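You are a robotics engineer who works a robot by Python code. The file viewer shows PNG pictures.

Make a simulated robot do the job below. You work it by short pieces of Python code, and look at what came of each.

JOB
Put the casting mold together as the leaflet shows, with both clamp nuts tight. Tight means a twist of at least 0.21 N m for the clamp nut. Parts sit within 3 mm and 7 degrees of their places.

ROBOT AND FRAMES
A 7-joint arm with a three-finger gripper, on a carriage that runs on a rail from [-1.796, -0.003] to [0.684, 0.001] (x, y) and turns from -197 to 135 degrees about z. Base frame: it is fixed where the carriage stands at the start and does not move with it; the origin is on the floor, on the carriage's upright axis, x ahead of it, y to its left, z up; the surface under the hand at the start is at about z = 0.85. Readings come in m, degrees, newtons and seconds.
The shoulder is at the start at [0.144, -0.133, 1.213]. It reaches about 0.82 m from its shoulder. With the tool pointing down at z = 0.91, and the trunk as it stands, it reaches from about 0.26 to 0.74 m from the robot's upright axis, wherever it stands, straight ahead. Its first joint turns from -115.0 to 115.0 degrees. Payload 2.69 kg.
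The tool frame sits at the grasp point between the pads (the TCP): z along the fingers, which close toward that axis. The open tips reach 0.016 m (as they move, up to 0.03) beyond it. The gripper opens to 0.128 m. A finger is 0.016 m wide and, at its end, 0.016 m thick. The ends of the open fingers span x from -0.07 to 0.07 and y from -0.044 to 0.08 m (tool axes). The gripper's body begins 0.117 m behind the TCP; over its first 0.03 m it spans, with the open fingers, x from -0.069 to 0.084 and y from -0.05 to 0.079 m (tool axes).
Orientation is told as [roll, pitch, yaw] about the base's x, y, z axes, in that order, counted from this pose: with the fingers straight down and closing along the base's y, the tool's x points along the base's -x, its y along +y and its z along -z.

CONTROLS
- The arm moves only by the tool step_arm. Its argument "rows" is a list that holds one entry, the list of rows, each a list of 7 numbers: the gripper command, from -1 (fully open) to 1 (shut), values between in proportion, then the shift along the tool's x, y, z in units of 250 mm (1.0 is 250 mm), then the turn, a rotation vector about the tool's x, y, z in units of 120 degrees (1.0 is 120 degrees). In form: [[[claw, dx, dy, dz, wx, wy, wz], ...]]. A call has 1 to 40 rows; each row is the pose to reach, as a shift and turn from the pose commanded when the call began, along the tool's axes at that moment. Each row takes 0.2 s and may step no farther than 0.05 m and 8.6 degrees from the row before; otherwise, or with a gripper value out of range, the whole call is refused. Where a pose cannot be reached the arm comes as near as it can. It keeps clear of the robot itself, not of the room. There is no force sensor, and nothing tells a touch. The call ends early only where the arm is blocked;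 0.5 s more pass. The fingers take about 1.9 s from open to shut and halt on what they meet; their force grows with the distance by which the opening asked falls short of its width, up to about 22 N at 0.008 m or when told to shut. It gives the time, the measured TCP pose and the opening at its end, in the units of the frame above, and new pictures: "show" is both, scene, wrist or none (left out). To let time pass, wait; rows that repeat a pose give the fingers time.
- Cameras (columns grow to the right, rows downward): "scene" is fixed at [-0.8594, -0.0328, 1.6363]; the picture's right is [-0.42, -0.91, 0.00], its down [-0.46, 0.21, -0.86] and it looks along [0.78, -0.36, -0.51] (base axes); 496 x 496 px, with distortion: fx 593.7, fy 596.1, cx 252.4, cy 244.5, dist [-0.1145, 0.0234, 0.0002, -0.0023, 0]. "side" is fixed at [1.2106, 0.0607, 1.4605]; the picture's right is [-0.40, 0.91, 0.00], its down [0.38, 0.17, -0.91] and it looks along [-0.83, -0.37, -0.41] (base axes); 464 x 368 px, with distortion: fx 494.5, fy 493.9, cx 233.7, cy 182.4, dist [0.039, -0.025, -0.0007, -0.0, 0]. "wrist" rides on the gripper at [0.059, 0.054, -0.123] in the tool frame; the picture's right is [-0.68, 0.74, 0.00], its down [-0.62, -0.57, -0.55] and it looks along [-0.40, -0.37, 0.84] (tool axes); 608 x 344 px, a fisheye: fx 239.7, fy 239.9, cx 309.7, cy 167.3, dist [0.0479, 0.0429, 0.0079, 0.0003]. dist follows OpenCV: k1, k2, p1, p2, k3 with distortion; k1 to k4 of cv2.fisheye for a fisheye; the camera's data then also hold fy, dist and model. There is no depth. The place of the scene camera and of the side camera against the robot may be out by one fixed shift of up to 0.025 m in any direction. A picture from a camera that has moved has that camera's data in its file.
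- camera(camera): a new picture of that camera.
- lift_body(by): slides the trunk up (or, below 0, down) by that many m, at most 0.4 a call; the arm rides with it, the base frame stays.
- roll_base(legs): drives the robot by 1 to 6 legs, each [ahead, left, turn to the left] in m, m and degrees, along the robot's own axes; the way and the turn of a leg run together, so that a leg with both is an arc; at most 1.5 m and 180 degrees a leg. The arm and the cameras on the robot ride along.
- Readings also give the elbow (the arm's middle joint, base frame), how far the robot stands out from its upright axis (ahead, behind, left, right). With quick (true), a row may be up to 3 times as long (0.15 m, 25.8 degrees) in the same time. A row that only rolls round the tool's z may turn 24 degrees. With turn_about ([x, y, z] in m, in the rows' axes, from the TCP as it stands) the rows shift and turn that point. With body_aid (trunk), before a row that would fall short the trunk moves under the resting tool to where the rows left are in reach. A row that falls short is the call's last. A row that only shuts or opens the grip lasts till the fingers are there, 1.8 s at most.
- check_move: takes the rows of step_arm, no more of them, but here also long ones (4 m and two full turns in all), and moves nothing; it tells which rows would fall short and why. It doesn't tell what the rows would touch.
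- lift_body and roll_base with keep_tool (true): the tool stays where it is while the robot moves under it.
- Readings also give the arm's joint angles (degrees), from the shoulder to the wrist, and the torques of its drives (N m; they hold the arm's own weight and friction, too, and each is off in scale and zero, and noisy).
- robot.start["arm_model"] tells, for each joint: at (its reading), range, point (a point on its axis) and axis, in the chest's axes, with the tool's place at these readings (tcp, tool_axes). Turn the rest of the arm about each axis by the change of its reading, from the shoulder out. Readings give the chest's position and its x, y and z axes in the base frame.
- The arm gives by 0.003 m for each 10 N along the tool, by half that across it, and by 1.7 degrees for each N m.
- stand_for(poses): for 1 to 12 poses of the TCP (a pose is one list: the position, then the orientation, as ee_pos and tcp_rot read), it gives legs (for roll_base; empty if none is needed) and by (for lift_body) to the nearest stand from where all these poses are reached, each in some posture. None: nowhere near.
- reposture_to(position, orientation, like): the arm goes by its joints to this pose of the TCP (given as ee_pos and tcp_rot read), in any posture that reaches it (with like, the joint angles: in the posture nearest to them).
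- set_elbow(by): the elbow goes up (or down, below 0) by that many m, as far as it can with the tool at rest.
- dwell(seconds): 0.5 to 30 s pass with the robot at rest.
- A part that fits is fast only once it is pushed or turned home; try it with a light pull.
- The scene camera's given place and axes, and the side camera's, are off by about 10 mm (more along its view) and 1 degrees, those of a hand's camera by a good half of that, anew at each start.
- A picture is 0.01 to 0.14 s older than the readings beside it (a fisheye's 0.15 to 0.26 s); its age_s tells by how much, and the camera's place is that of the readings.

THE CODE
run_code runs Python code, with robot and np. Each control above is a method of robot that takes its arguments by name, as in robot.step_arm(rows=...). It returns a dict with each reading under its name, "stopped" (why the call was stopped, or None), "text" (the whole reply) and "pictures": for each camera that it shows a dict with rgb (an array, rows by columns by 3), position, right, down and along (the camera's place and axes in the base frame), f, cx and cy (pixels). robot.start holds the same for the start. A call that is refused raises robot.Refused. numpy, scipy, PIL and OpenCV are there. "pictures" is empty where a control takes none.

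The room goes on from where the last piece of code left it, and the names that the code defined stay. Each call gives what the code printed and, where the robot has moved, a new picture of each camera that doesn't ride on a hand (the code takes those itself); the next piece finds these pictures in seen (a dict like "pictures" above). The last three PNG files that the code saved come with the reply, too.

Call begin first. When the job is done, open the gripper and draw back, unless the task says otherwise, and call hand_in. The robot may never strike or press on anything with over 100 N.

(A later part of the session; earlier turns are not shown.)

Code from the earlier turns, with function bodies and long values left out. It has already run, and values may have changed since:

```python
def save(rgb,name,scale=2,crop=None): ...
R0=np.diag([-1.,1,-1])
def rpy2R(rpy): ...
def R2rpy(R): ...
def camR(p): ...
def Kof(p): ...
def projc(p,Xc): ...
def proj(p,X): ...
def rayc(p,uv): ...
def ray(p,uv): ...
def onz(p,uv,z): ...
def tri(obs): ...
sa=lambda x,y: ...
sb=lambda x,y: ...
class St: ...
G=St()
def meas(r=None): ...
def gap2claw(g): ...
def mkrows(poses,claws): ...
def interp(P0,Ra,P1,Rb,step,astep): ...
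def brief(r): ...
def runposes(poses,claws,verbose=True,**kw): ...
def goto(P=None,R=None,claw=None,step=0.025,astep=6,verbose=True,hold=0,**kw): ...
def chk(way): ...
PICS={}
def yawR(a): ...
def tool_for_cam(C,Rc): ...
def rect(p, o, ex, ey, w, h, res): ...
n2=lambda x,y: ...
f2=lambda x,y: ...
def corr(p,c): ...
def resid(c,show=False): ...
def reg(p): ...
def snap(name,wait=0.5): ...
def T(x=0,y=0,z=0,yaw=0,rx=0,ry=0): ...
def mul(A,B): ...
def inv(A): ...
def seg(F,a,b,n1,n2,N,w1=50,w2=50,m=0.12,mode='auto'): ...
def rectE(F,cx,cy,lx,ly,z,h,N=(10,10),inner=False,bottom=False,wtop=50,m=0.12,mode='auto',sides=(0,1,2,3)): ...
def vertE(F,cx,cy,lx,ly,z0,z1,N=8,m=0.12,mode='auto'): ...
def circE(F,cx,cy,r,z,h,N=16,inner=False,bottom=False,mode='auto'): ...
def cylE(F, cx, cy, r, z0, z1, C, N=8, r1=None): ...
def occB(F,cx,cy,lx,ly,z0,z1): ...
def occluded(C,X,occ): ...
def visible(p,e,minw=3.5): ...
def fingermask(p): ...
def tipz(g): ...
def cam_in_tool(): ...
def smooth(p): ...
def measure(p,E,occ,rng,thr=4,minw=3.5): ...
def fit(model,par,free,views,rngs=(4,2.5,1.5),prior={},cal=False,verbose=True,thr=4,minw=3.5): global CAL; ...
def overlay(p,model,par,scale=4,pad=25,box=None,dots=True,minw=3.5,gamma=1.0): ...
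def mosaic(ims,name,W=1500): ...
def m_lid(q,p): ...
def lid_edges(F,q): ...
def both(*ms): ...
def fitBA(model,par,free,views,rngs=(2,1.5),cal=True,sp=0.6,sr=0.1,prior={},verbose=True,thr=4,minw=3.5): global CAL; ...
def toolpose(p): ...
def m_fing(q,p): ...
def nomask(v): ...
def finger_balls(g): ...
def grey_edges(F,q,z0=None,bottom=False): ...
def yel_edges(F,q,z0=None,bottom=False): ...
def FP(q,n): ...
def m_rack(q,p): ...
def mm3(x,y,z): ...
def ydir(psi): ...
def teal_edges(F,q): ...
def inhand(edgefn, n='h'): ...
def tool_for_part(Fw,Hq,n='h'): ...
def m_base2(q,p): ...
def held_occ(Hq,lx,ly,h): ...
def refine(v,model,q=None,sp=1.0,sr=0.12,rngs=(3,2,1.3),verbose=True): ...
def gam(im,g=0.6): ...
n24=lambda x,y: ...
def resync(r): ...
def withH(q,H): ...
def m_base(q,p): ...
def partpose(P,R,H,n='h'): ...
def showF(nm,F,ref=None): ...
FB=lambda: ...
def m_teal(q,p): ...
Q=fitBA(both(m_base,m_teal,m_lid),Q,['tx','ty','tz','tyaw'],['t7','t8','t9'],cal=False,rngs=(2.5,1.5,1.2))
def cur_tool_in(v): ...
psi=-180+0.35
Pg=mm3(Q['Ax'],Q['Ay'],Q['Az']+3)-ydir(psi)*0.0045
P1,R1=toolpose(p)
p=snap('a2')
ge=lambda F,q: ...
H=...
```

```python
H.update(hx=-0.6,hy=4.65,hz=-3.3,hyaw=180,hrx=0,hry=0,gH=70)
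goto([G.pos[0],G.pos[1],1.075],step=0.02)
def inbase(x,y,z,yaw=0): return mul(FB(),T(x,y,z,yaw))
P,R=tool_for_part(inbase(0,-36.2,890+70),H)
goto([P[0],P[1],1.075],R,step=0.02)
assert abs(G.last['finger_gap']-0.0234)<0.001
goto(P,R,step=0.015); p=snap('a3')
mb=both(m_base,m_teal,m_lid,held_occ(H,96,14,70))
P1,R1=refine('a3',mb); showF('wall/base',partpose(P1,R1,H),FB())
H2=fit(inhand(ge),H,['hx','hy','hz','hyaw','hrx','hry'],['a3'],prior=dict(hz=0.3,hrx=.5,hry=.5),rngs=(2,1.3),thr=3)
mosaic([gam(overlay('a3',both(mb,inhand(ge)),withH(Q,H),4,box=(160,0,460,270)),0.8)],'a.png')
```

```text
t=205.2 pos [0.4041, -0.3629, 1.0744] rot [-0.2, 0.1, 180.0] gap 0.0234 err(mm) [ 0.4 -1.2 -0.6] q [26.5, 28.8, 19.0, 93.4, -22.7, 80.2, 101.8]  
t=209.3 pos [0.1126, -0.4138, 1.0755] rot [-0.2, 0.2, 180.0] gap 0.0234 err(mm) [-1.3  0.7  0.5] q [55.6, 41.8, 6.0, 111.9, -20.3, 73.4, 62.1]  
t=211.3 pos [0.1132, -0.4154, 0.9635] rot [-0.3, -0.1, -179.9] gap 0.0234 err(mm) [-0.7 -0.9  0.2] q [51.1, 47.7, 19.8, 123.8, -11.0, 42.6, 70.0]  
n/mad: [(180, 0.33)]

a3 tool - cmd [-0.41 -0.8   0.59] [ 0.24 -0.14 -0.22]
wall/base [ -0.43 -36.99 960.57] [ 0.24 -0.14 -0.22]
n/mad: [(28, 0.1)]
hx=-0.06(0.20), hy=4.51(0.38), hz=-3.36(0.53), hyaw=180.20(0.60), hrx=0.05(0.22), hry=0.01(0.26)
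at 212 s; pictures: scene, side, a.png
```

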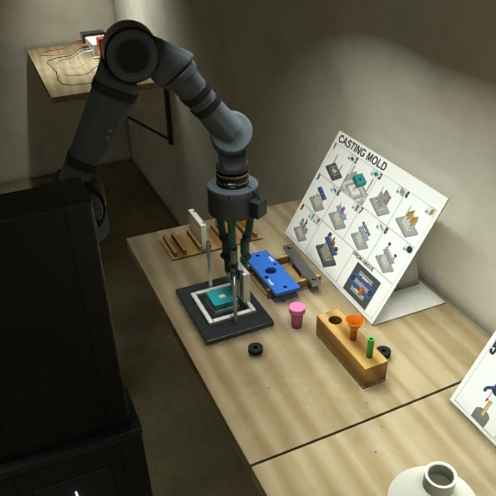

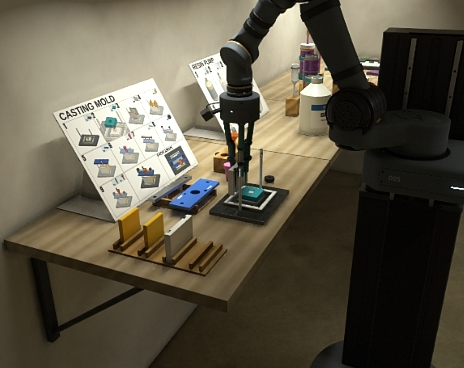

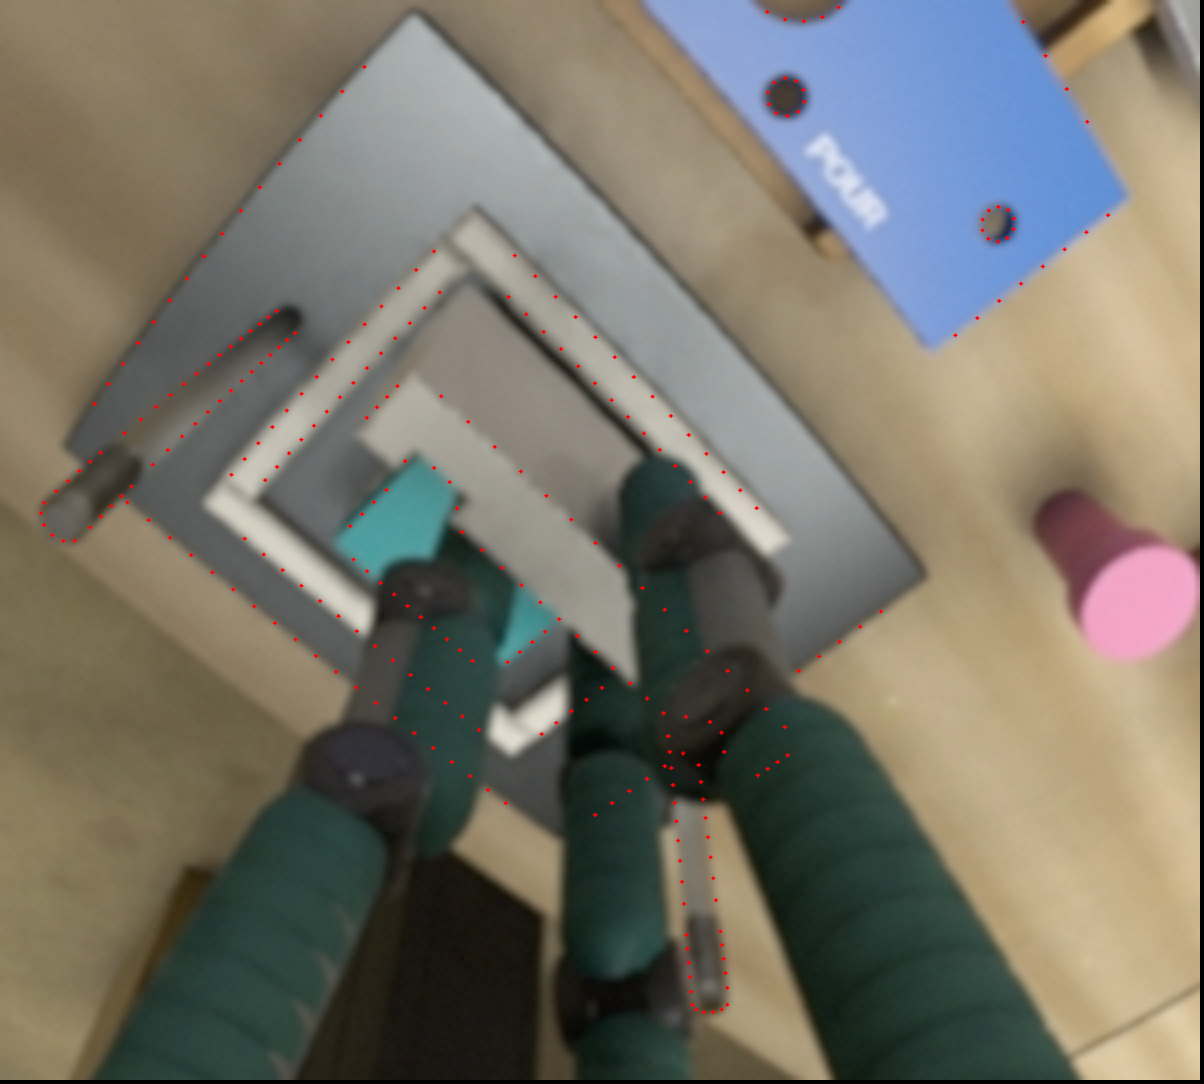

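```python
H.update(hx=-0.3,hy=4.55)
def bottom_of(F,h): return mul(F,T(0,0,-h))
def align(v,mb,H,target,h,gain=0.8,dz=None):
    P1,R1=refine(v,mb); Fb=bottom_of(partpose(P1,R1,H),h); showF('bottom/base',Fb,FB())
    e=target[0]-Fb[0]; return e,Fb
e,Fb=align('a3',mb,H,inbase(0,-36.2,878),70)
goto(G.pos+e*[0.8,0.8,1],step=0.004); p=snap('a4')
e,Fb=align('a4',mb,H,inbase(0,-36.2,863.2),70); print(e*1000)
assert np.abs(e[:2]).max()<0.0012
goto(G.pos+e*[0.6,0.6,1]+[0,0,0.001],step=0.002); p=snap('a5'); print(G.last['joint torques'])
e,Fb=align('a5',mb,H,inbase(0,-36.2,863.2),70); print(e*1000)
mosaic([gam(overlay('a5',both(mb,inhand(ge)),withH(Q,H),4,box=(160,0,460,270)),0.8)],'a.png')
```

```text
n/mad: [(180, 0.33)]

a3 tool - cmd [-0.41 -0.8   0.59] [ 0.24 -0.14 -0.22]
bottom/base [ -0.56 -36.6  890.57] [ 0.24 -0.14 -0.22]
t=212.9 pos [0.1136, -0.4138, 0.9499] rot [-0.1, 0.1, 180.0] gap 0.0234 err(mm) [-0.8  0.3 -0.8] q [50.5, 48.4, 21.8, 124.7, -10.1, 39.2, 70.9]  
n/mad: [(178, 0.27)]

a4 tool - cmd [ 0.01 -0.21  0.19] [ 0.2  -0.08 -0.18]
bottom/base [  0.26 -35.73 877.6 ] [ 0.2  -0.08 -0.18]
[ -0.2547  -0.4682 -14.404 ]
t=215.3 pos [0.1152, -0.4133, 0.9392] rot [-0.2, 0.0, -180.0] gap 0.0234 err(mm) [1.  1.1 1.9] q [50.0, 49.1, 23.9, 125.3, -9.2, 35.9, 71.6]  
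[-0.26, 0.01, -9.48, -3.49, 0.0, -0.02, -0.01]
n/mad: [(176, 0.36)]

a5 tool - cmd [0.37 0.06 0.31] [ 0.28 -0.09 -0.18]
bottom/base [  0.46 -35.64 864.31] [ 0.28 -0.09 -0.18]
[-0.4611 -0.5581 -1.1125]
at 216 s; pictures: scene, side, a.png
```

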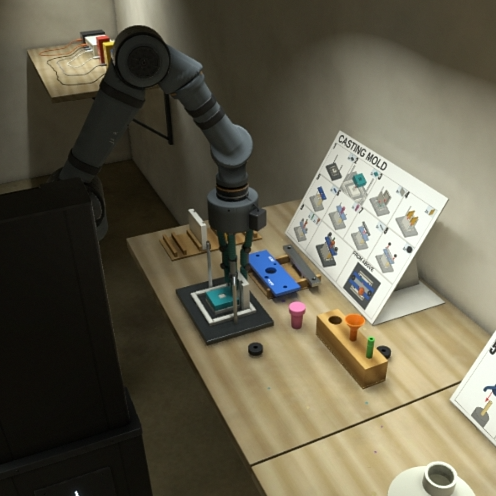

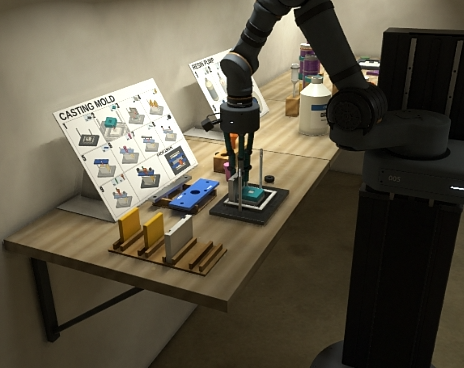

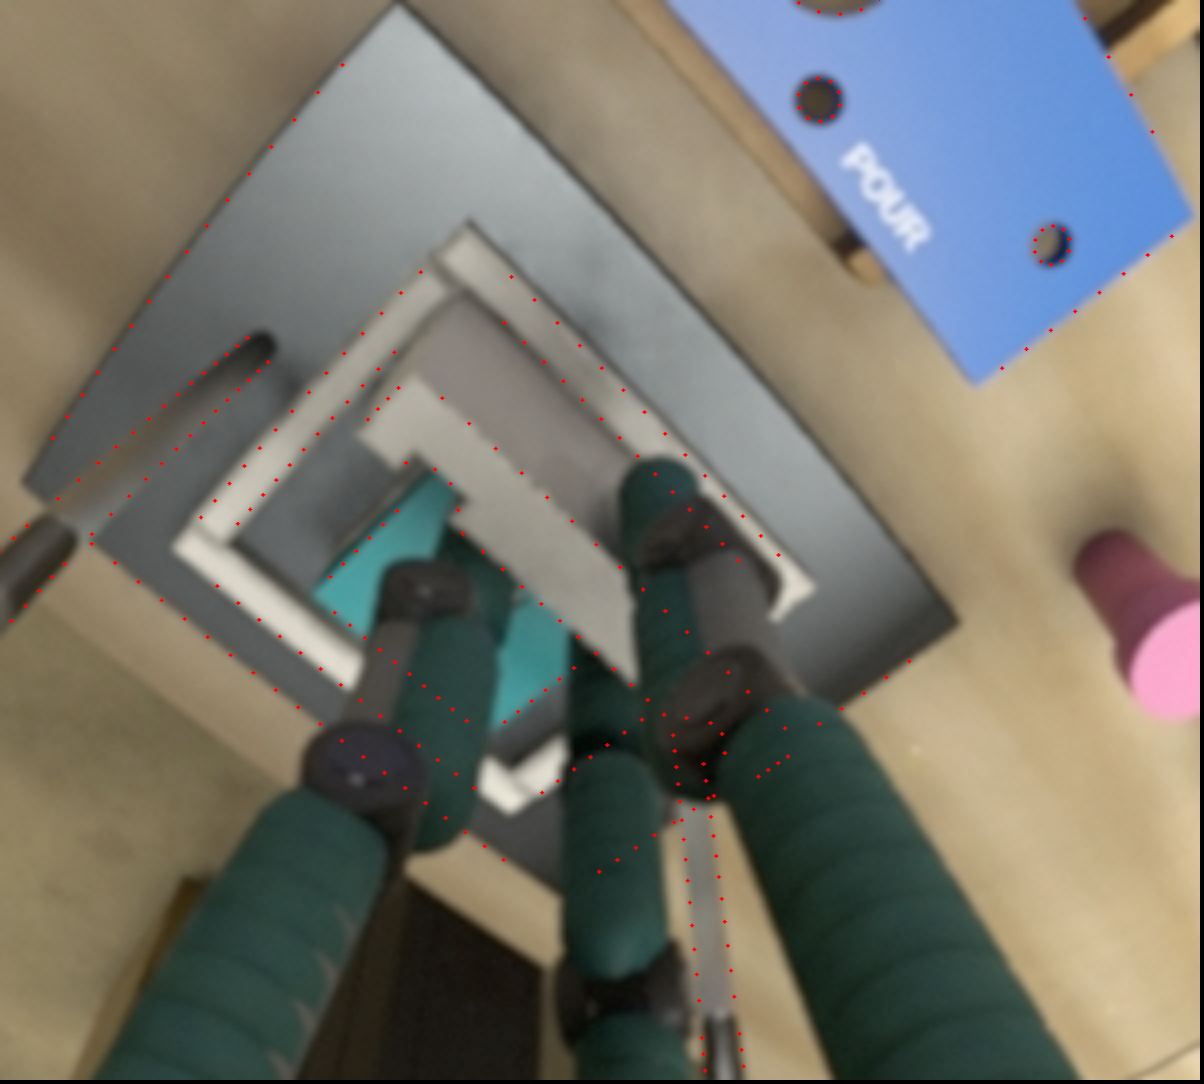

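```python
goto(G.pos+mm3(-0.35,-0.45,-0.3),step=0.002)
for i in range(3):
    r=goto(G.pos+mm3(0,0,-1.0),step=0.002); print(r['joint torques'])
p=snap('a6'); e,Fb=align('a6',mb,H,inbase(0,-36.2,863.2),70); print(e*1000)
```

```text
t=216.2 pos [0.1149, -0.4137, 0.939] rot [-0.4, 0.1, -179.8] gap 0.0234 err(mm) [1.  1.2 2. ] q [50.2, 48.9, 24.2, 125.0, -9.2, 36.3, 71.4]  
t=216.5 pos [0.114, -0.4136, 0.9366] rot [-0.2, 0.1, -179.9] gap 0.0234 err(mm) [0.1 1.3 0.6] q [50.0, 49.1, 24.1, 125.3, -9.2, 35.7, 71.6]  
[-0.28, 0.55, -9.37, -3.55, 0.17, -0.28, -0.04]
t=216.7 pos [0.114, -0.4137, 0.9366] rot [-0.3, 0.2, -179.9] gap 0.0234 err(mm) [0.1 1.2 1.6] q [50.1, 49.0, 24.2, 125.2, -9.2, 35.9, 71.5]  
[0.86, 0.12, -8.75, -4.07, -0.18, -0.44, 0.01]
t=217.1 pos [0.114, -0.4137, 0.9365] rot [-0.2, 0.2, -179.9] gap 0.0234 err(mm) [0.1 1.2 2.5] q [50.1, 49.0, 24.3, 125.1, -9.2, 35.8, 71.6]  
[0.37, 1.0, -7.11, -3.25, -0.03, -0.8, 0.07]
n/mad: [(181, 0.38)]

a6 tool - cmd [0.36 0.55 2.8 ] [ 0.27 -0.07 -0.1 ]
bottom/base [  0.09 -35.62 863.5 ] [ 0.27 -0.08 -0.1 ]
[-0.0883 -0.5833 -0.3035]
at 218 s; pictures: scene, side
```

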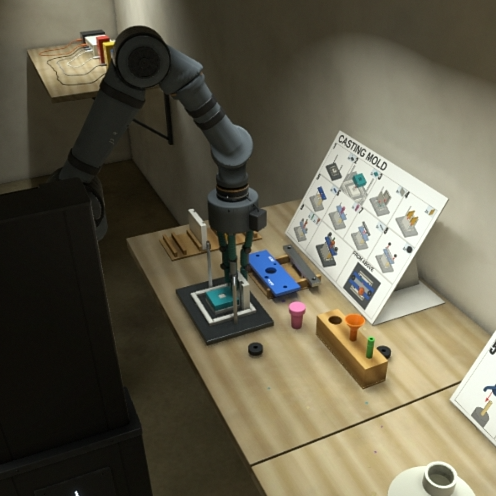

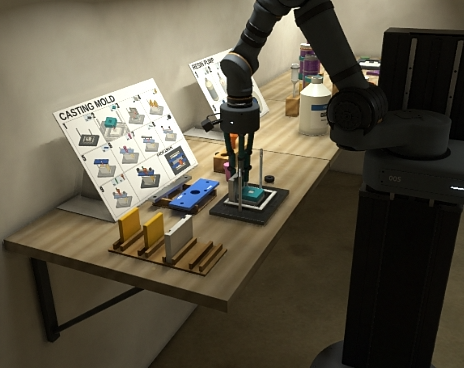

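```python
goto(G.pos+mm3(0,0,2.4),step=0.002)
goto(claw=gap2claw(0.052))
goto(G.pos+[0,0,0.04],step=0.008); p=snap('a7')
goto([G.pos[0],G.pos[1],1.03]); p=snap('a8')
Q.update(WAx=Q['bx'],WAy=Q['by']-35.7,WAz=933.4,WAyaw=0.1,WArx=0,WAry=0,inmold=('WA',),inrack=('B','Y1','Y2'))
def m_mold(q,p):
    E=[];O=[]
    for n in q['inmold']:
        F=FP(q,n)
        if n in('WA','WB'):
            E+=grey_edges(F,q); O+=[occB(F,0,-q['ggd']/2,q['gL'],q['gt']-q['ggd'],-q['gH'],0),occB(F,0,0,2*q['ggx']-q['ggw'],q['gt'],-q['gH'],0)]+[occB(F,sg*43.5,0,9,q['gt'],-q['gH'],0) for sg in(-1,1)]
        else: E+=rectE(F,0,0,55,q['yt'],0,q['yH'],(12,2),wtop=q['yt'],m=0.05,sides=(0,1)); O.append(occB(F,0,0,q['yL'],q['yt'],-q['yH'],0))
    return E,O
ms=both(m_base,m_teal,m_lid,m_mold)
Q=fitBA(ms,Q,['WAx','WAy','WAz','WAyaw'],['a7','a8'],cal=False,rngs=(2.5,1.5,1.2)); showF('WA/base',FP(Q,'WA'),FB())
psi=-180+0.35
Pg=mm3(Q['Bx'],Q['By'],Q['Bz']+3)-ydir(psi)*0.0045
goto([Pg[0],Pg[1],1.03],yawR(psi))
goto(Pg+[0,0,0.035],step=0.015); p=snap('b0')
q=fitBA(m_rack,Q,[],['b0'],cal=False,sp=1.5,rngs=(3,2,1.3))
P1,R1=toolpose(p); print('tool-cmd',(P1-G.pos)*1000); showF('wall in tool',FP(Q,'B'),(P1,R1@R0))
mosaic([overlay('a8',ms,Q,3,0),overlay('b0',m_rack,Q,3,20)],'a.png')
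```

```text
t=218.1 pos [0.114, -0.4138, 0.9366] rot [-0.3, 0.2, -179.9] gap 0.0234 err(mm) [0.1 1.1 0.2] q [50.1, 49.0, 24.2, 125.1, -9.2, 36.0, 71.5]  
t=218.9 pos [0.1136, -0.4143, 0.9348] rot [0.2, -0.1, -180.0] gap 0.0515 err(mm) [-0.3  0.6 -1.6] q [49.7, 49.4, 24.1, 125.6, -9.2, 34.9, 72.0]  
t=220.4 pos [0.1143, -0.4143, 0.9769] rot [0.3, -0.2, -179.9] gap 0.0511 err(mm) [0.4 0.6 0.5] q [50.9, 47.9, 17.6, 123.2, -12.0, 45.4, 69.4]  
t=221.9 pos [0.1131, -0.4142, 1.0291] rot [-0.1, 0.0, -180.0] gap 0.0511 err(mm) [-0.8  0.7 -0.9] q [52.7, 45.5, 10.8, 117.6, -16.2, 60.5, 65.3]  
n/mad: [(236, 0.23), (264, 0.21)]
WAx=113.92(0.18), WAy=-417.28(0.36), WAz=929.17(1.25), WAyaw=0.58(0.17)
WA/base [ -0.61 -34.36 929.17] [0.  0.  0.4]
t=225.8 pos [0.4025, -0.4287, 1.0301] rot [-0.2, 0.0, -180.0] gap 0.0511 err(mm) [-1.3 -1.2  0.1] q [34.0, 24.0, 30.6, 85.2, -21.2, 75.8, 100.5]  
t=227.2 pos [0.4024, -0.4289, 0.9658] rot [-0.2, 0.0, -180.0] gap 0.0511 err(mm) [-1.4 -1.4  1.4] q [31.3, 27.6, 36.7, 91.2, -16.3, 61.2, 104.3]  
n/mad: [(67, 0.31)]

tool-cmd [-0.9112 -1.0601  0.6499]
wall in tool [ -0.9    3.54 -38.64] [ 0.2  -0.05  0.22]
at 228 s; pictures: scene, side, a.png
```

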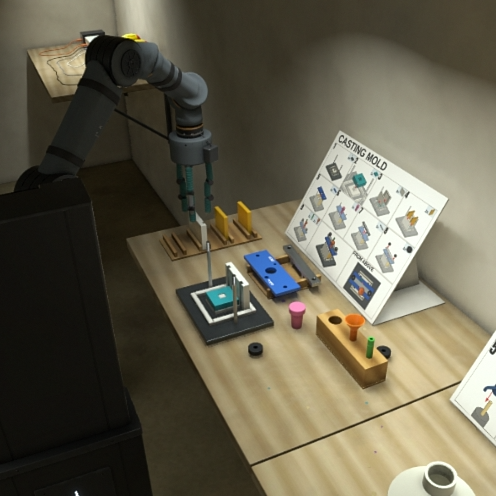

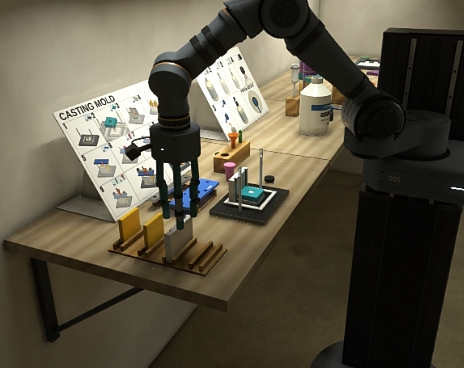

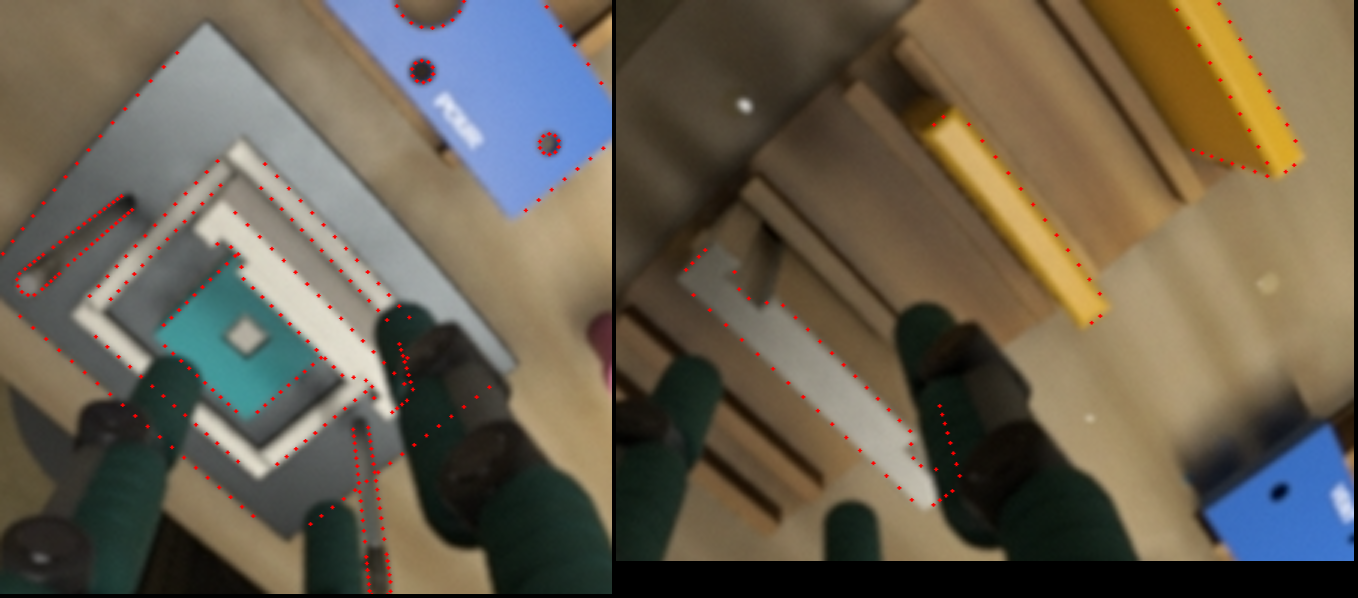

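```python
goto(Pg+mm3(0.8,0.9,-0.5),step=0.008)
goto(claw=1); assert abs(G.last['finger_gap']-0.0234)<0.001
goto(G.pos+[0,0,0.025],step=0.005); p=snap('b2')
H=dict(Q,hx=0,hy=4.6,hz=-3.3,hyaw=0,hrx=0,hry=0,gH=70)
H2=fit(inhand(ge),H,['hx','hy','hz','hyaw','hrx','hry'],['b2'],prior=dict(hz=0.5,hrx=.5,hry=.5),rngs=(3,2,1.3),thr=3)
goto([G.pos[0],G.pos[1],1.075],step=0.02)
P,R=tool_for_part(inbase(0,36.2,892+70,180),H)
goto([P[0],P[1],1.075],R,step=0.02)
assert abs(G.last['finger_gap']-0.0234)<0.001
goto(P,R,step=0.015); p=snap('b3')
H=fit(inhand(ge),H,['hx','hy','hz','hyaw','hrx','hry'],['b2','b3'],prior=dict(hz=0.3,hrx=.3,hry=.3),rngs=(2,1.3),thr=3)
def only_occ(m): return lambda q,p:([],m(q,p)[1])
mb=both(m_base,m_teal,m_lid,only_occ(m_mold),held_occ(H,96,14,70))
e,Fb=align('b3',mb,H,inbase(0,36.2,878),70)
mosaic([gam(overlay('b3',both(mb,m_mold,inhand(ge)),withH(Q,H),4,box=(160,0,460,270)),0.8)],'a.png')
```

```text
t=229.0 pos [0.4042, -0.4276, 0.9296] rot [-0.2, 0.0, -180.0] gap 0.0515 err(mm) [-0.4 -1.   0.7] q [30.0, 29.3, 40.7, 93.3, -14.1, 53.9, 106.2]  
t=229.9 pos [0.4038, -0.4279, 0.9296] rot [-0.1, 0.0, -180.0] gap 0.0237 err(mm) [-0.8 -1.3  0.7] q [30.0, 29.3, 40.7, 93.3, -14.1, 53.8, 106.2]  
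t=231.3 pos [0.4034, -0.4294, 0.9537] rot [-0.2, 0.0, -180.0] gap 0.0237 err(mm) [-1.2 -2.8 -0.2] q [30.6, 28.5, 37.8, 91.9, -15.6, 58.9, 104.9]  
n/mad: [(24, 0.11)]
hx=-1.15(0.34), hy=6.14(0.83), hz=1.42(2.30), hyaw=0.44(0.71), hrx=-0.30(0.34), hry=0.10(0.88)
t=233.6 pos [0.4051, -0.4277, 1.0758] rot [-0.2, 0.0, -180.0] gap 0.0237 err(mm) [ 0.5 -1.1  0.8] q [35.3, 22.1, 28.2, 78.1, -25.6, 87.9, 96.6]  
t=237.6 pos [0.1137, -0.3432, 1.0744] rot [-0.2, 0.1, -180.0] gap 0.0237 err(mm) [-0.6 -1.1 -0.6] q [55.3, 44.5, -7.4, 127.5, -19.5, 70.7, 60.5]  
t=239.5 pos [0.1151, -0.3431, 0.9651] rot [-0.2, 0.1, -180.1] gap 0.0237 err(mm) [ 0.8 -1.  -0.2] q [49.3, 53.0, 9.5, 140.3, -8.9, 35.3, 68.5]  
n/mad: [(27, 0.22), (28, 0.32)]
hx=-0.61(0.17), hy=4.52(0.29), hz=-3.31(0.48), hyaw=-0.59(0.54), hrx=-0.25(0.32), hry=0.04(0.24)
n/mad: [(228, 0.27)]

b3 tool - cmd [ 0.89 -1.01  0.98] [ 0.2   0.   -0.14]
bottom/base [  1.52  35.82 892.95] [ -0.45   0.03 179.27]
at 240 s; pictures: scene, side, a.png
```

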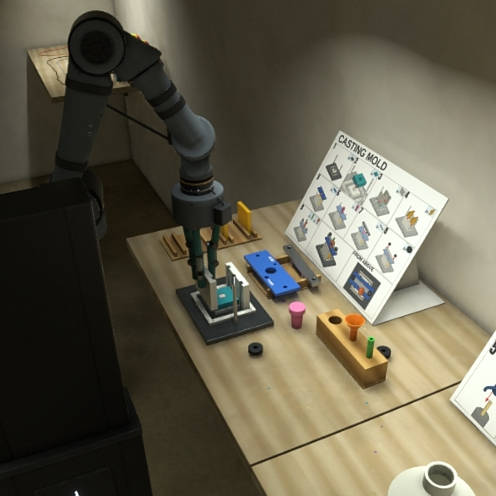

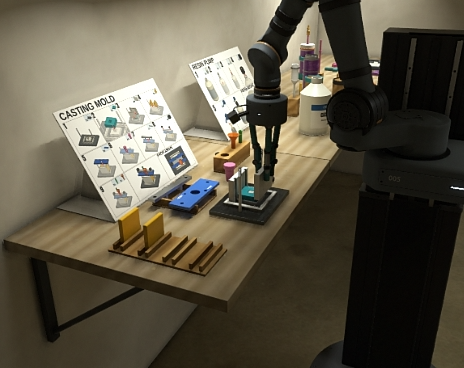

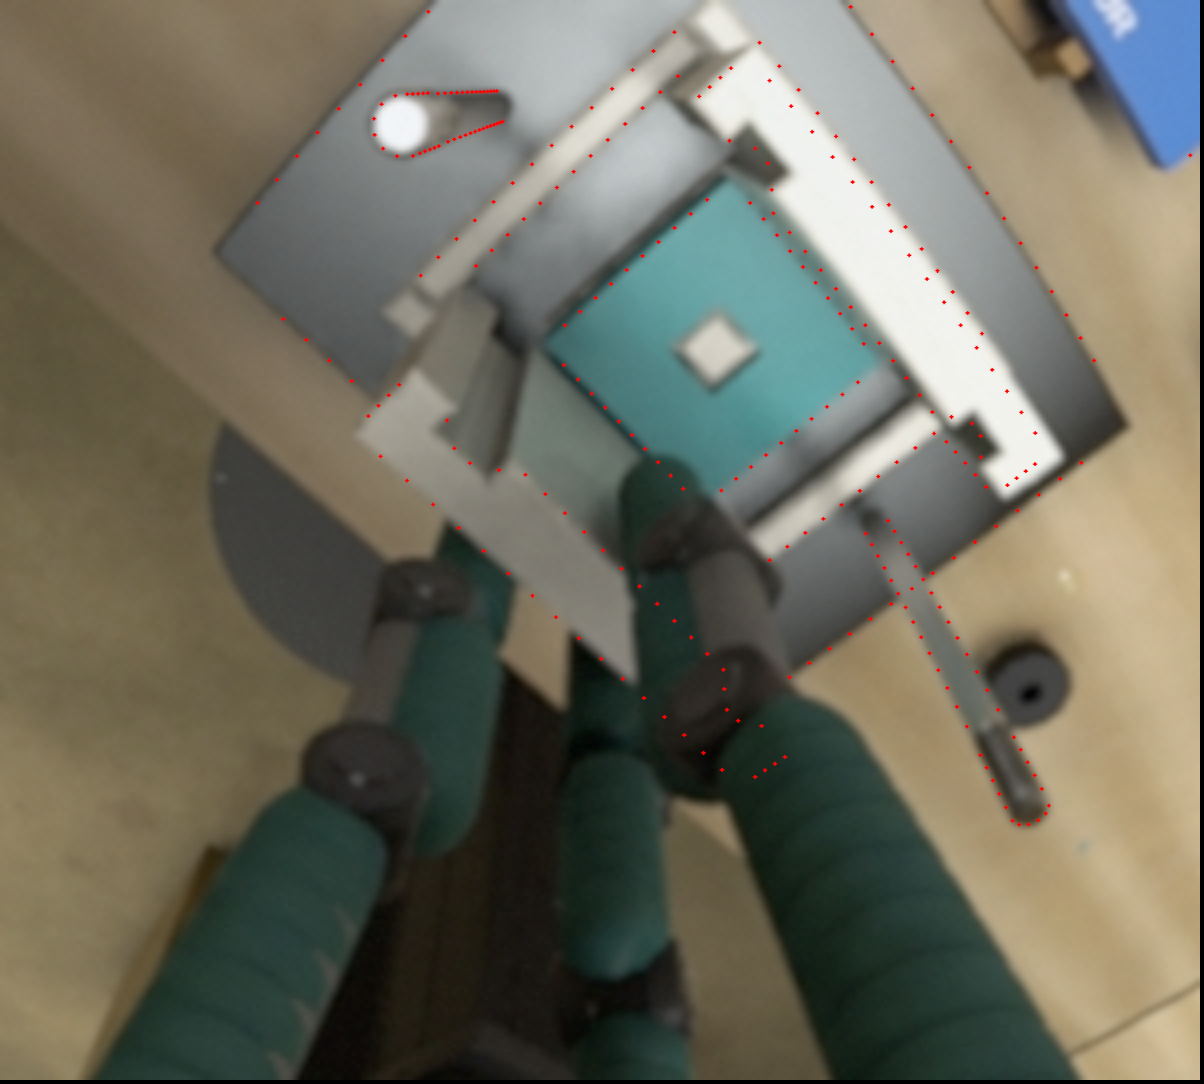

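```python
Q.update(WAx=Q['bx'],WAy=Q['by']-35.7,WAz=933.4,WAyaw=0.1)
Q=fitBA(both(m_base,m_teal,m_lid,m_mold),Q,['WAx','WAy','WAz','WAyaw'],['a7','a8','b3'],cal=False,rngs=(2.5,1.5,1.2)); showF('WA/base',FP(Q,'WA'),FB())
H.update(hy=4.6,hyaw=0,hrx=0,hry=0)
mb=both(m_base,m_teal,m_lid,m_mold,held_occ(H,96,14,70))
e,Fb=align('b3',mb,H,inbase(0,36.3,888.5),70)
goto(G.pos+e*[0.8,0.8,1],step=0.004); p=snap('b4')
e,Fb=align('b4',mb,H,inbase(0,36.3,877.5),70); print(e*1000)
assert np.abs(e[:2]).max()<0.001
goto(G.pos+e*[0.6,0.6,1],step=0.003); p=snap('b5')
e,Fb=align('b5',mb,H,inbase(0,36.3,863.5),70); print(e*1000)
assert np.abs(e[:2]).max()<0.001
goto(G.pos+e*[0.6,0.6,1]+[0,0,-0.001],step=0.002); p=snap('b6'); print(G.last['joint torques'])
e,Fb=align('b6',mb,H,inbase(0,36.3,863.5),70); print(e*1000)
mosaic([gam(overlay('b6',both(mb,inhand(ge)),withH(Q,H),4,box=(160,0,460,270)),0.8)],'a.png')
```

```text
n/mad: [(236, 0.27), (263, 0.21), (278, 0.24)]
WAx=114.46(0.10), WAy=-418.77(0.06), WAz=934.35(0.25), WAyaw=0.61(0.11)
WA/base [ -0.07 -35.85 934.35] [0.   0.   0.43]
n/mad: [(276, 0.25)]

b3 tool - cmd [ 0.67 -0.97  0.71] [ 0.13 -0.09 -0.14]
bottom/base [  1.38  35.39 892.7 ] [ -0.13   0.09 179.86]
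t=240.7 pos [0.1136, -0.3418, 0.9618] rot [0.0, -0.1, 179.9] gap 0.0237 err(mm) [ 0.4 -0.4  0.7] q [45.5, 58.7, 11.4, 139.0, -8.8, 34.5, 66.9]  
n/mad: [(264, 0.21)]

b4 tool - cmd [-0.15 -0.24  0.06] [ 0.12 -0.28 -0.07]
bottom/base [ -0.29  36.84 887.85] [ -0.12   0.28 179.93]
[  0.2951  -0.537  -10.3517]
t=242.5 pos [0.1137, -0.3421, 0.9488] rot [-0.2, 0.0, -180.0] gap 0.0237 err(mm) [ 0.3 -0.4 -2. ] q [40.9, 64.5, 15.0, 137.2, -8.3, 32.5, 66.2]  
n/mad: [(264, 0.23)]

b5 tool - cmd [0.31 0.05 0.04] [ 0.19 -0.08 -0.09]
bottom/base [  0.09  36.89 877.47] [ -0.19   0.08 179.91]
[ -0.0896  -0.5928 -13.9682]
t=244.7 pos [0.1126, -0.3438, 0.9372] rot [0.1, 0.1, -179.9] gap 0.0237 err(mm) [-0.7 -1.7  1.4] q [40.5, 65.1, 17.7, 137.7, -7.1, 28.5, 66.9]  
[0.19, 0.36, -6.77, -2.07, -0.12, 0.1, 0.0]
n/mad: [(246, 0.21)]

b6 tool - cmd [ 0.04 -0.37  2.01] [ 0.02 -0.17 -0.1 ]
bottom/base [ -0.12  35.9  864.49] [ -0.02   0.17 179.9 ]
[ 0.1176  0.4027 -0.9898]
at 245 s; pictures: scene, side, a.png
```

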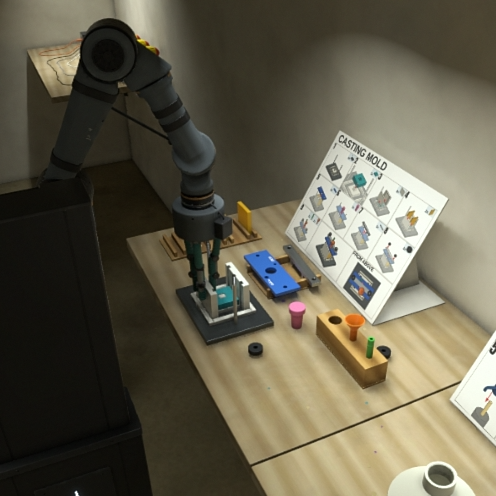

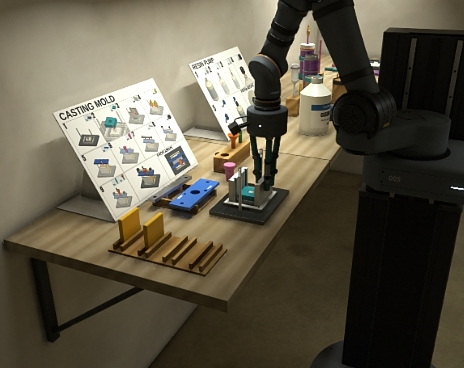

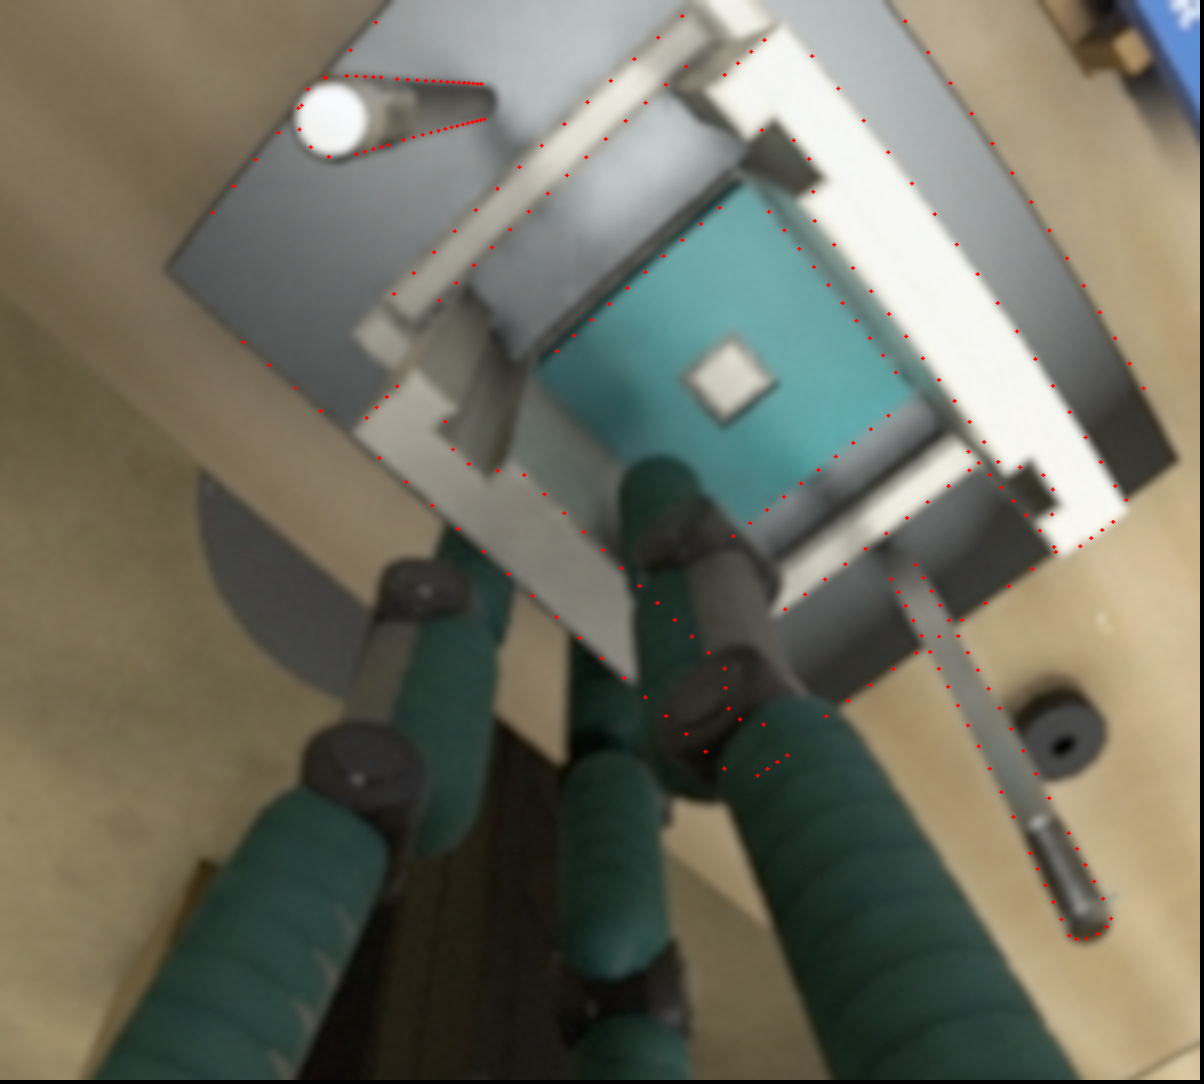

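```python
goto(G.pos+mm3(0,0,1.8),step=0.002)
goto(claw=gap2claw(0.050))
goto(G.pos+[0,0,0.045],step=0.008); p=snap('b7')
goto([G.pos[0],G.pos[1],1.03])
goto([0.114,-0.385,1.025],yawR(-180),claw=-1); p=snap('m0')
goto([0.114,-0.385,1.025],yawR(-135),astep=8); p=snap('m1')
goto([0.114,-0.41,1.025],yawR(-47),astep=8); p=snap('m2')
goto([0.135,-0.41,1.025],yawR(20),astep=8); p=snap('m3')
Q.update(WBx=Q['bx'],WBy=Q['by']+36,WBz=934.4,WByaw=180.1,WBrx=0,WBry=0,inmold=('WA','WB'),inrack=('Y1','Y2'))
Q=fitBA(ms,Q,['WAx','WAy','WAz','WAyaw','WBx','WBy','WBz','WByaw','gL','gt','ggx','ggw','ggd'],['b7','m0','m1','m2','m3'],cal=False,rngs=(2.5,1.5,1.2)); showF('WA/base',FP(Q,'WA'),FB()); showF('WB/base',FP(Q,'WB'),FB())
mosaic([overlay(v,both(m_mold),Q,5,25) for v in ['m0','m1','m2','m3']],'a.png',1700)
```

```text
t=245.5 pos [0.1127, -0.3438, 0.9372] rot [0.0, 0.1, -179.9] gap 0.0237 err(mm) [-0.6 -1.7 -0.4] q [40.5, 65.1, 17.6, 137.7, -7.2, 28.6, 66.9]  
t=246.3 pos [0.1127, -0.3437, 0.9372] rot [0.0, 0.1, -179.9] gap 0.0504 err(mm) [-0.6 -1.6 -0.4] q [40.5, 65.0, 17.7, 137.7, -7.2, 28.7, 67.0]  
t=248.0 pos [0.1122, -0.3419, 0.9832] rot [0.0, 0.1, -179.9] gap 0.0504 err(mm) [-1.1  0.2  0.6] q [41.9, 63.3, 9.1, 134.6, -10.9, 42.3, 63.7]  
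t=249.3 pos [0.1133, -0.3433, 1.0289] rot [0.1, 0.1, -179.9] gap 0.0504 err(mm) [-0.  -1.2 -1.1] q [43.2, 61.7, 1.8, 129.6, -15.0, 56.7, 59.9]  
t=250.3 pos [0.1144, -0.3843, 1.0245] rot [0.0, 0.0, 179.7] gap 0.1177 err(mm) [ 0.4  0.7 -0.5] q [44.3, 57.8, 9.0, 121.6, -15.3, 57.6, 62.7]  
t=252.4 pos [0.115, -0.3853, 1.0236] rot [0.0, 0.1, -134.9] gap 0.1277 err(mm) [ 1.  -0.3 -1.4] q [49.2, 51.3, 7.5, 123.8, -15.2, 57.0, 19.1]  
t=255.5 pos [0.1137, -0.4089, 1.0252] rot [0.2, -0.2, -46.8] gap 0.1277 err(mm) [-0.3  1.1  0.2] q [61.4, 33.6, 7.8, 123.3, -14.8, 57.1, -63.7]  
t=258.2 pos [0.1355, -0.409, 1.0242] rot [0.1, 0.1, 19.9] gap 0.1277 err(mm) [ 0.5  1.  -0.8] q [68.4, 18.0, 6.3, 125.2, -15.3, 56.7, -121.3]  
n/mad: [(291, 0.29), (360, 0.26), (360, 0.26), (396, 0.2), (384, 0.21)]
WAx=114.32(0.08), WAy=-418.66(0.06), WAz=934.08(0.21), WAyaw=0.47(0.08), WBx=113.64(0.09), WBy=-347.08(0.06), WBz=934.08(0.23), WByaw=180.37(0.09), gL=95.96(0.14), gt=13.90(0.05), ggx=33.53(0.08), ggw=11.24(0.15), ggd=4.78(0.08)
WA/base [ -0.21 -35.75 934.08] [0.   0.   0.28]
WB/base [ -0.66  35.84 934.08] [   0.      0.   -179.82]
at 259 s; pictures: scene, side, a.png
```

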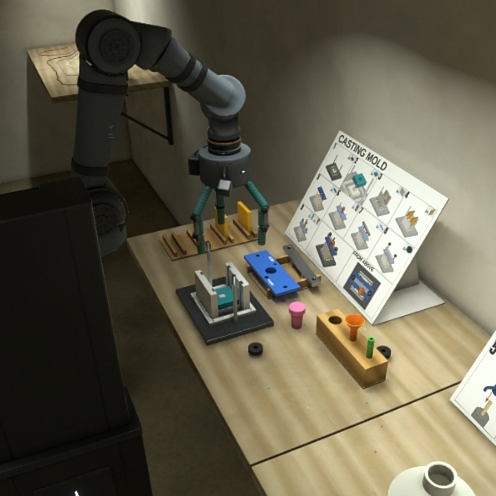

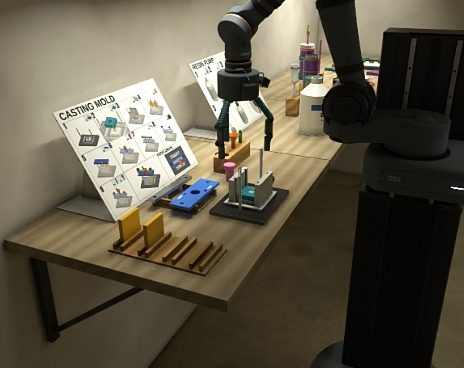

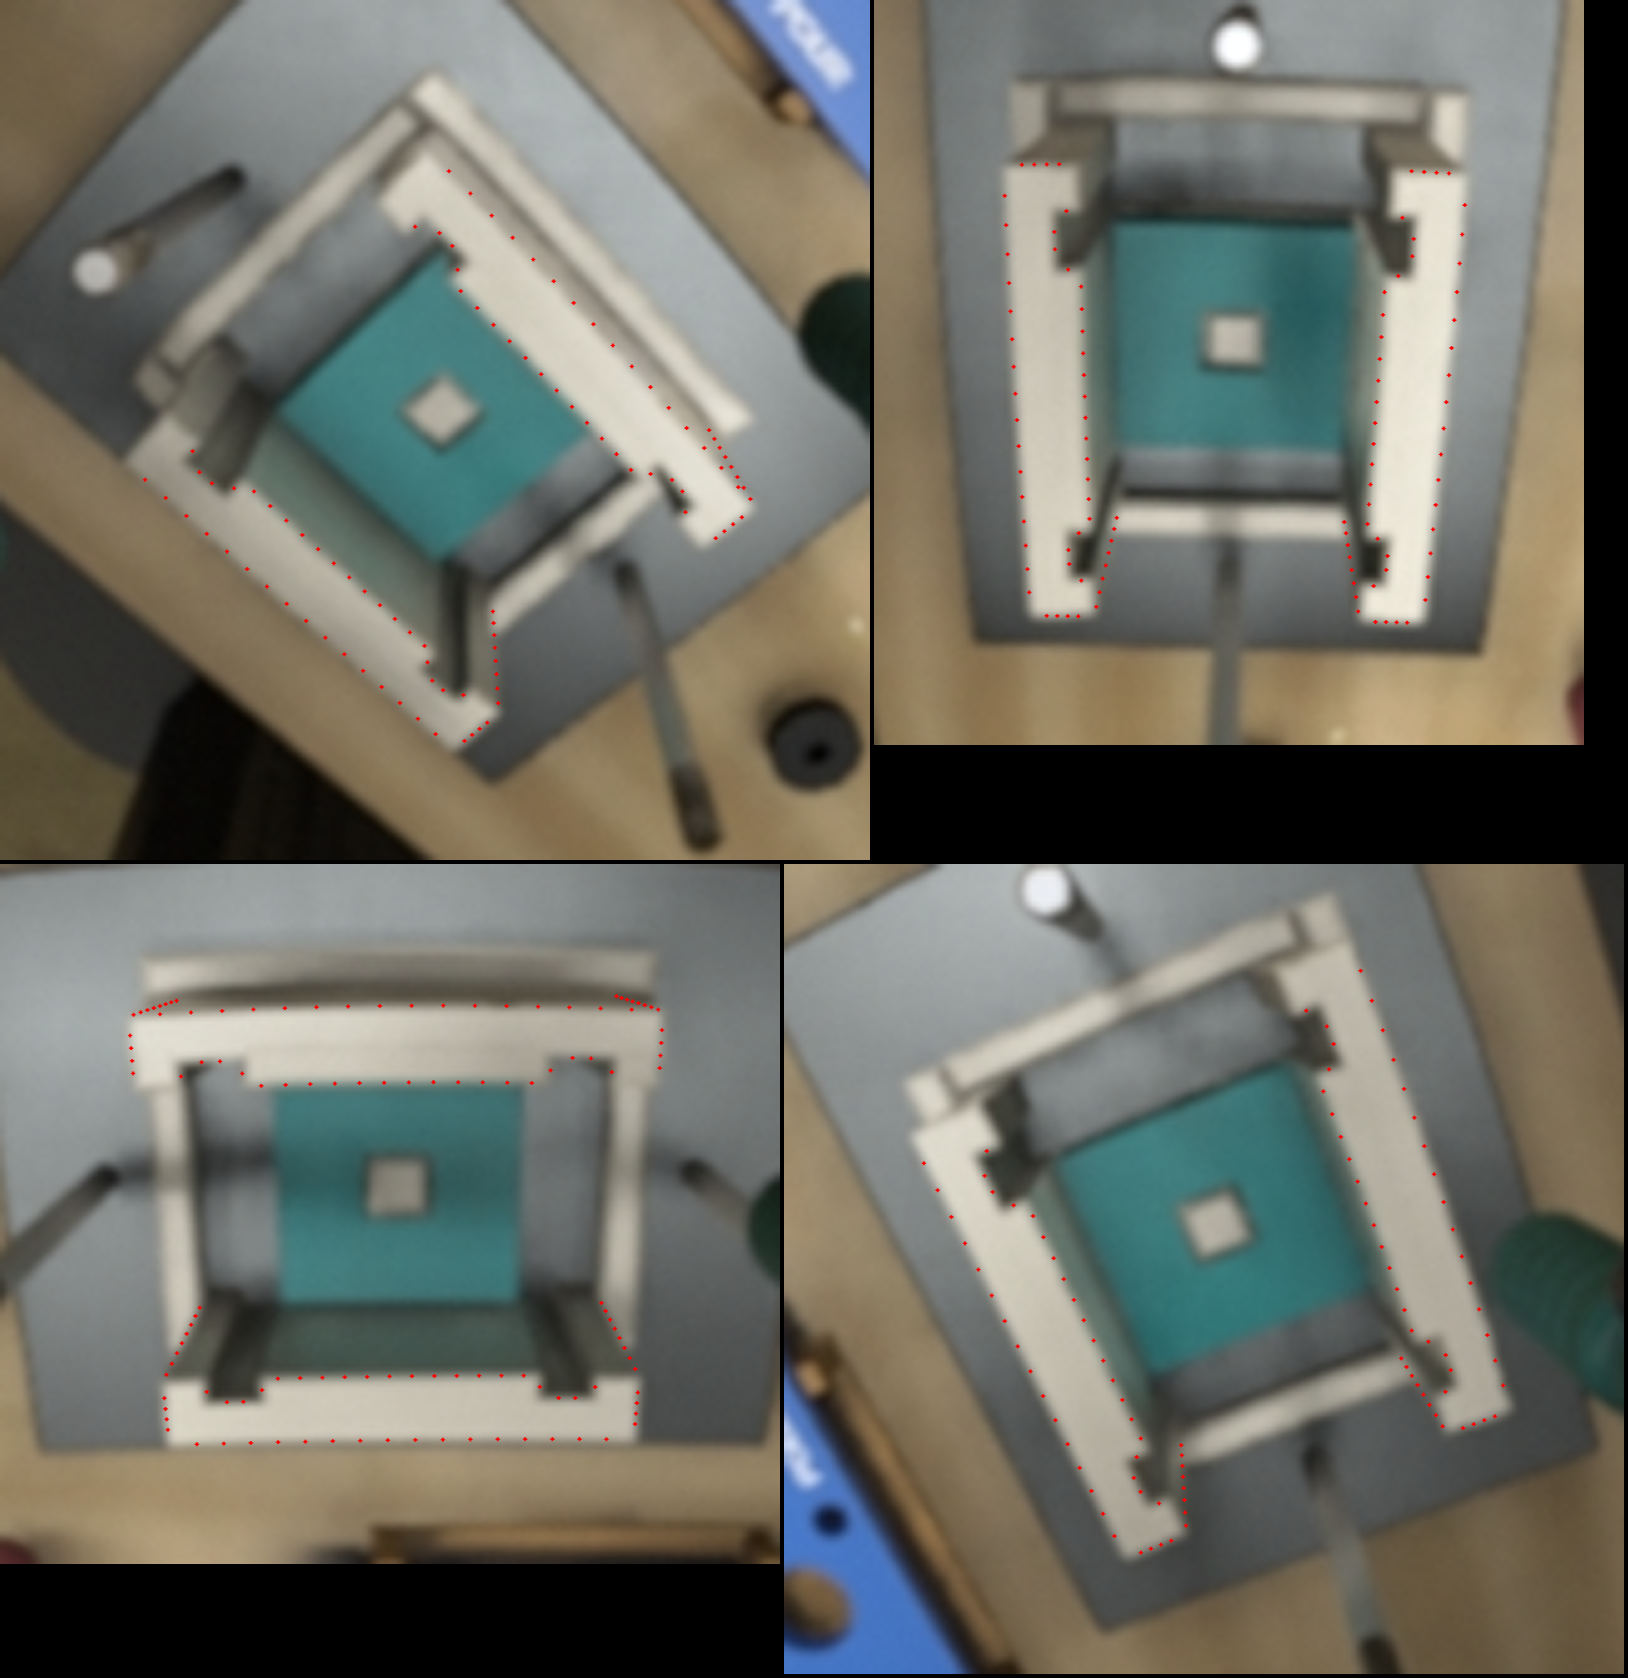

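```python
def pick_yellow(n,tag):
    global H
    psi=-180+0.25
    Pg=mm3(Q[n+'x'],Q[n+'y'],Q[n+'z']+6)-ydir(psi)*0.0042
    goto([Pg[0],Pg[1],1.03],yawR(psi),claw=gap2claw(0.048),astep=8)
    goto(Pg+[0,0,0.03],step=0.015); p=snap(tag+'0')
    q=fit(m_rack,Q,[n+'x',n+'y',n+'yaw'],[tag+'0'],rngs=(3,2,1.3))
    P1,R1=toolpose(p); F=mul(inv((P1,R1@R0)),FP(q,n)); showF('wall in tool',F)
    d=F[0]*1000; assert abs(d[0])<4 and abs(d[1]-4.2)<4
    return Pg+(G.R@R0)@mm3(d[0]*0.8,(d[1]-4.2)*0.8,0),q
goto([0.25,-0.44,1.03],yawR(-60),astep=8)
Pg,q=pick_yellow('Y1','y')
mosaic([overlay('y0',m_rack,q,2.4,box=(0,0,608,344))],'a.png')
```

```text
t=261.2 pos [0.2491, -0.4404, 1.0304] rot [0.1, 0.3, -60.4] gap 0.1277 err(mm) [-0.9 -0.4  0.4] q [47.3, 28.5, 18.5, 105.9, -17.8, 65.5, -33.3]  
t=265.0 pos [0.4032, -0.4923, 1.0295] rot [-0.2, -0.1, 179.9] gap 0.0474 err(mm) [-0.9  0.3 -0.5] q [33.4, 29.1, 44.0, 60.2, -26.8, 90.7, 90.6]  
t=266.4 pos [0.4029, -0.4945, 0.9608] rot [-0.2, 0.0, -179.9] gap 0.0474 err(mm) [-1.2 -1.9 -0.7] q [28.6, 35.3, 49.5, 66.3, -21.2, 75.9, 94.5]  
n/mad: [(29, 0.8)]
Y1x=402.66(0.66), Y1y=-496.43(0.36), Y1yaw=2.38(0.78)
wall in tool [ -0.4    3.63 -37.16] [  -0.47   -0.   -177.84]
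at 267 s; pictures: scene, side, a.png
```

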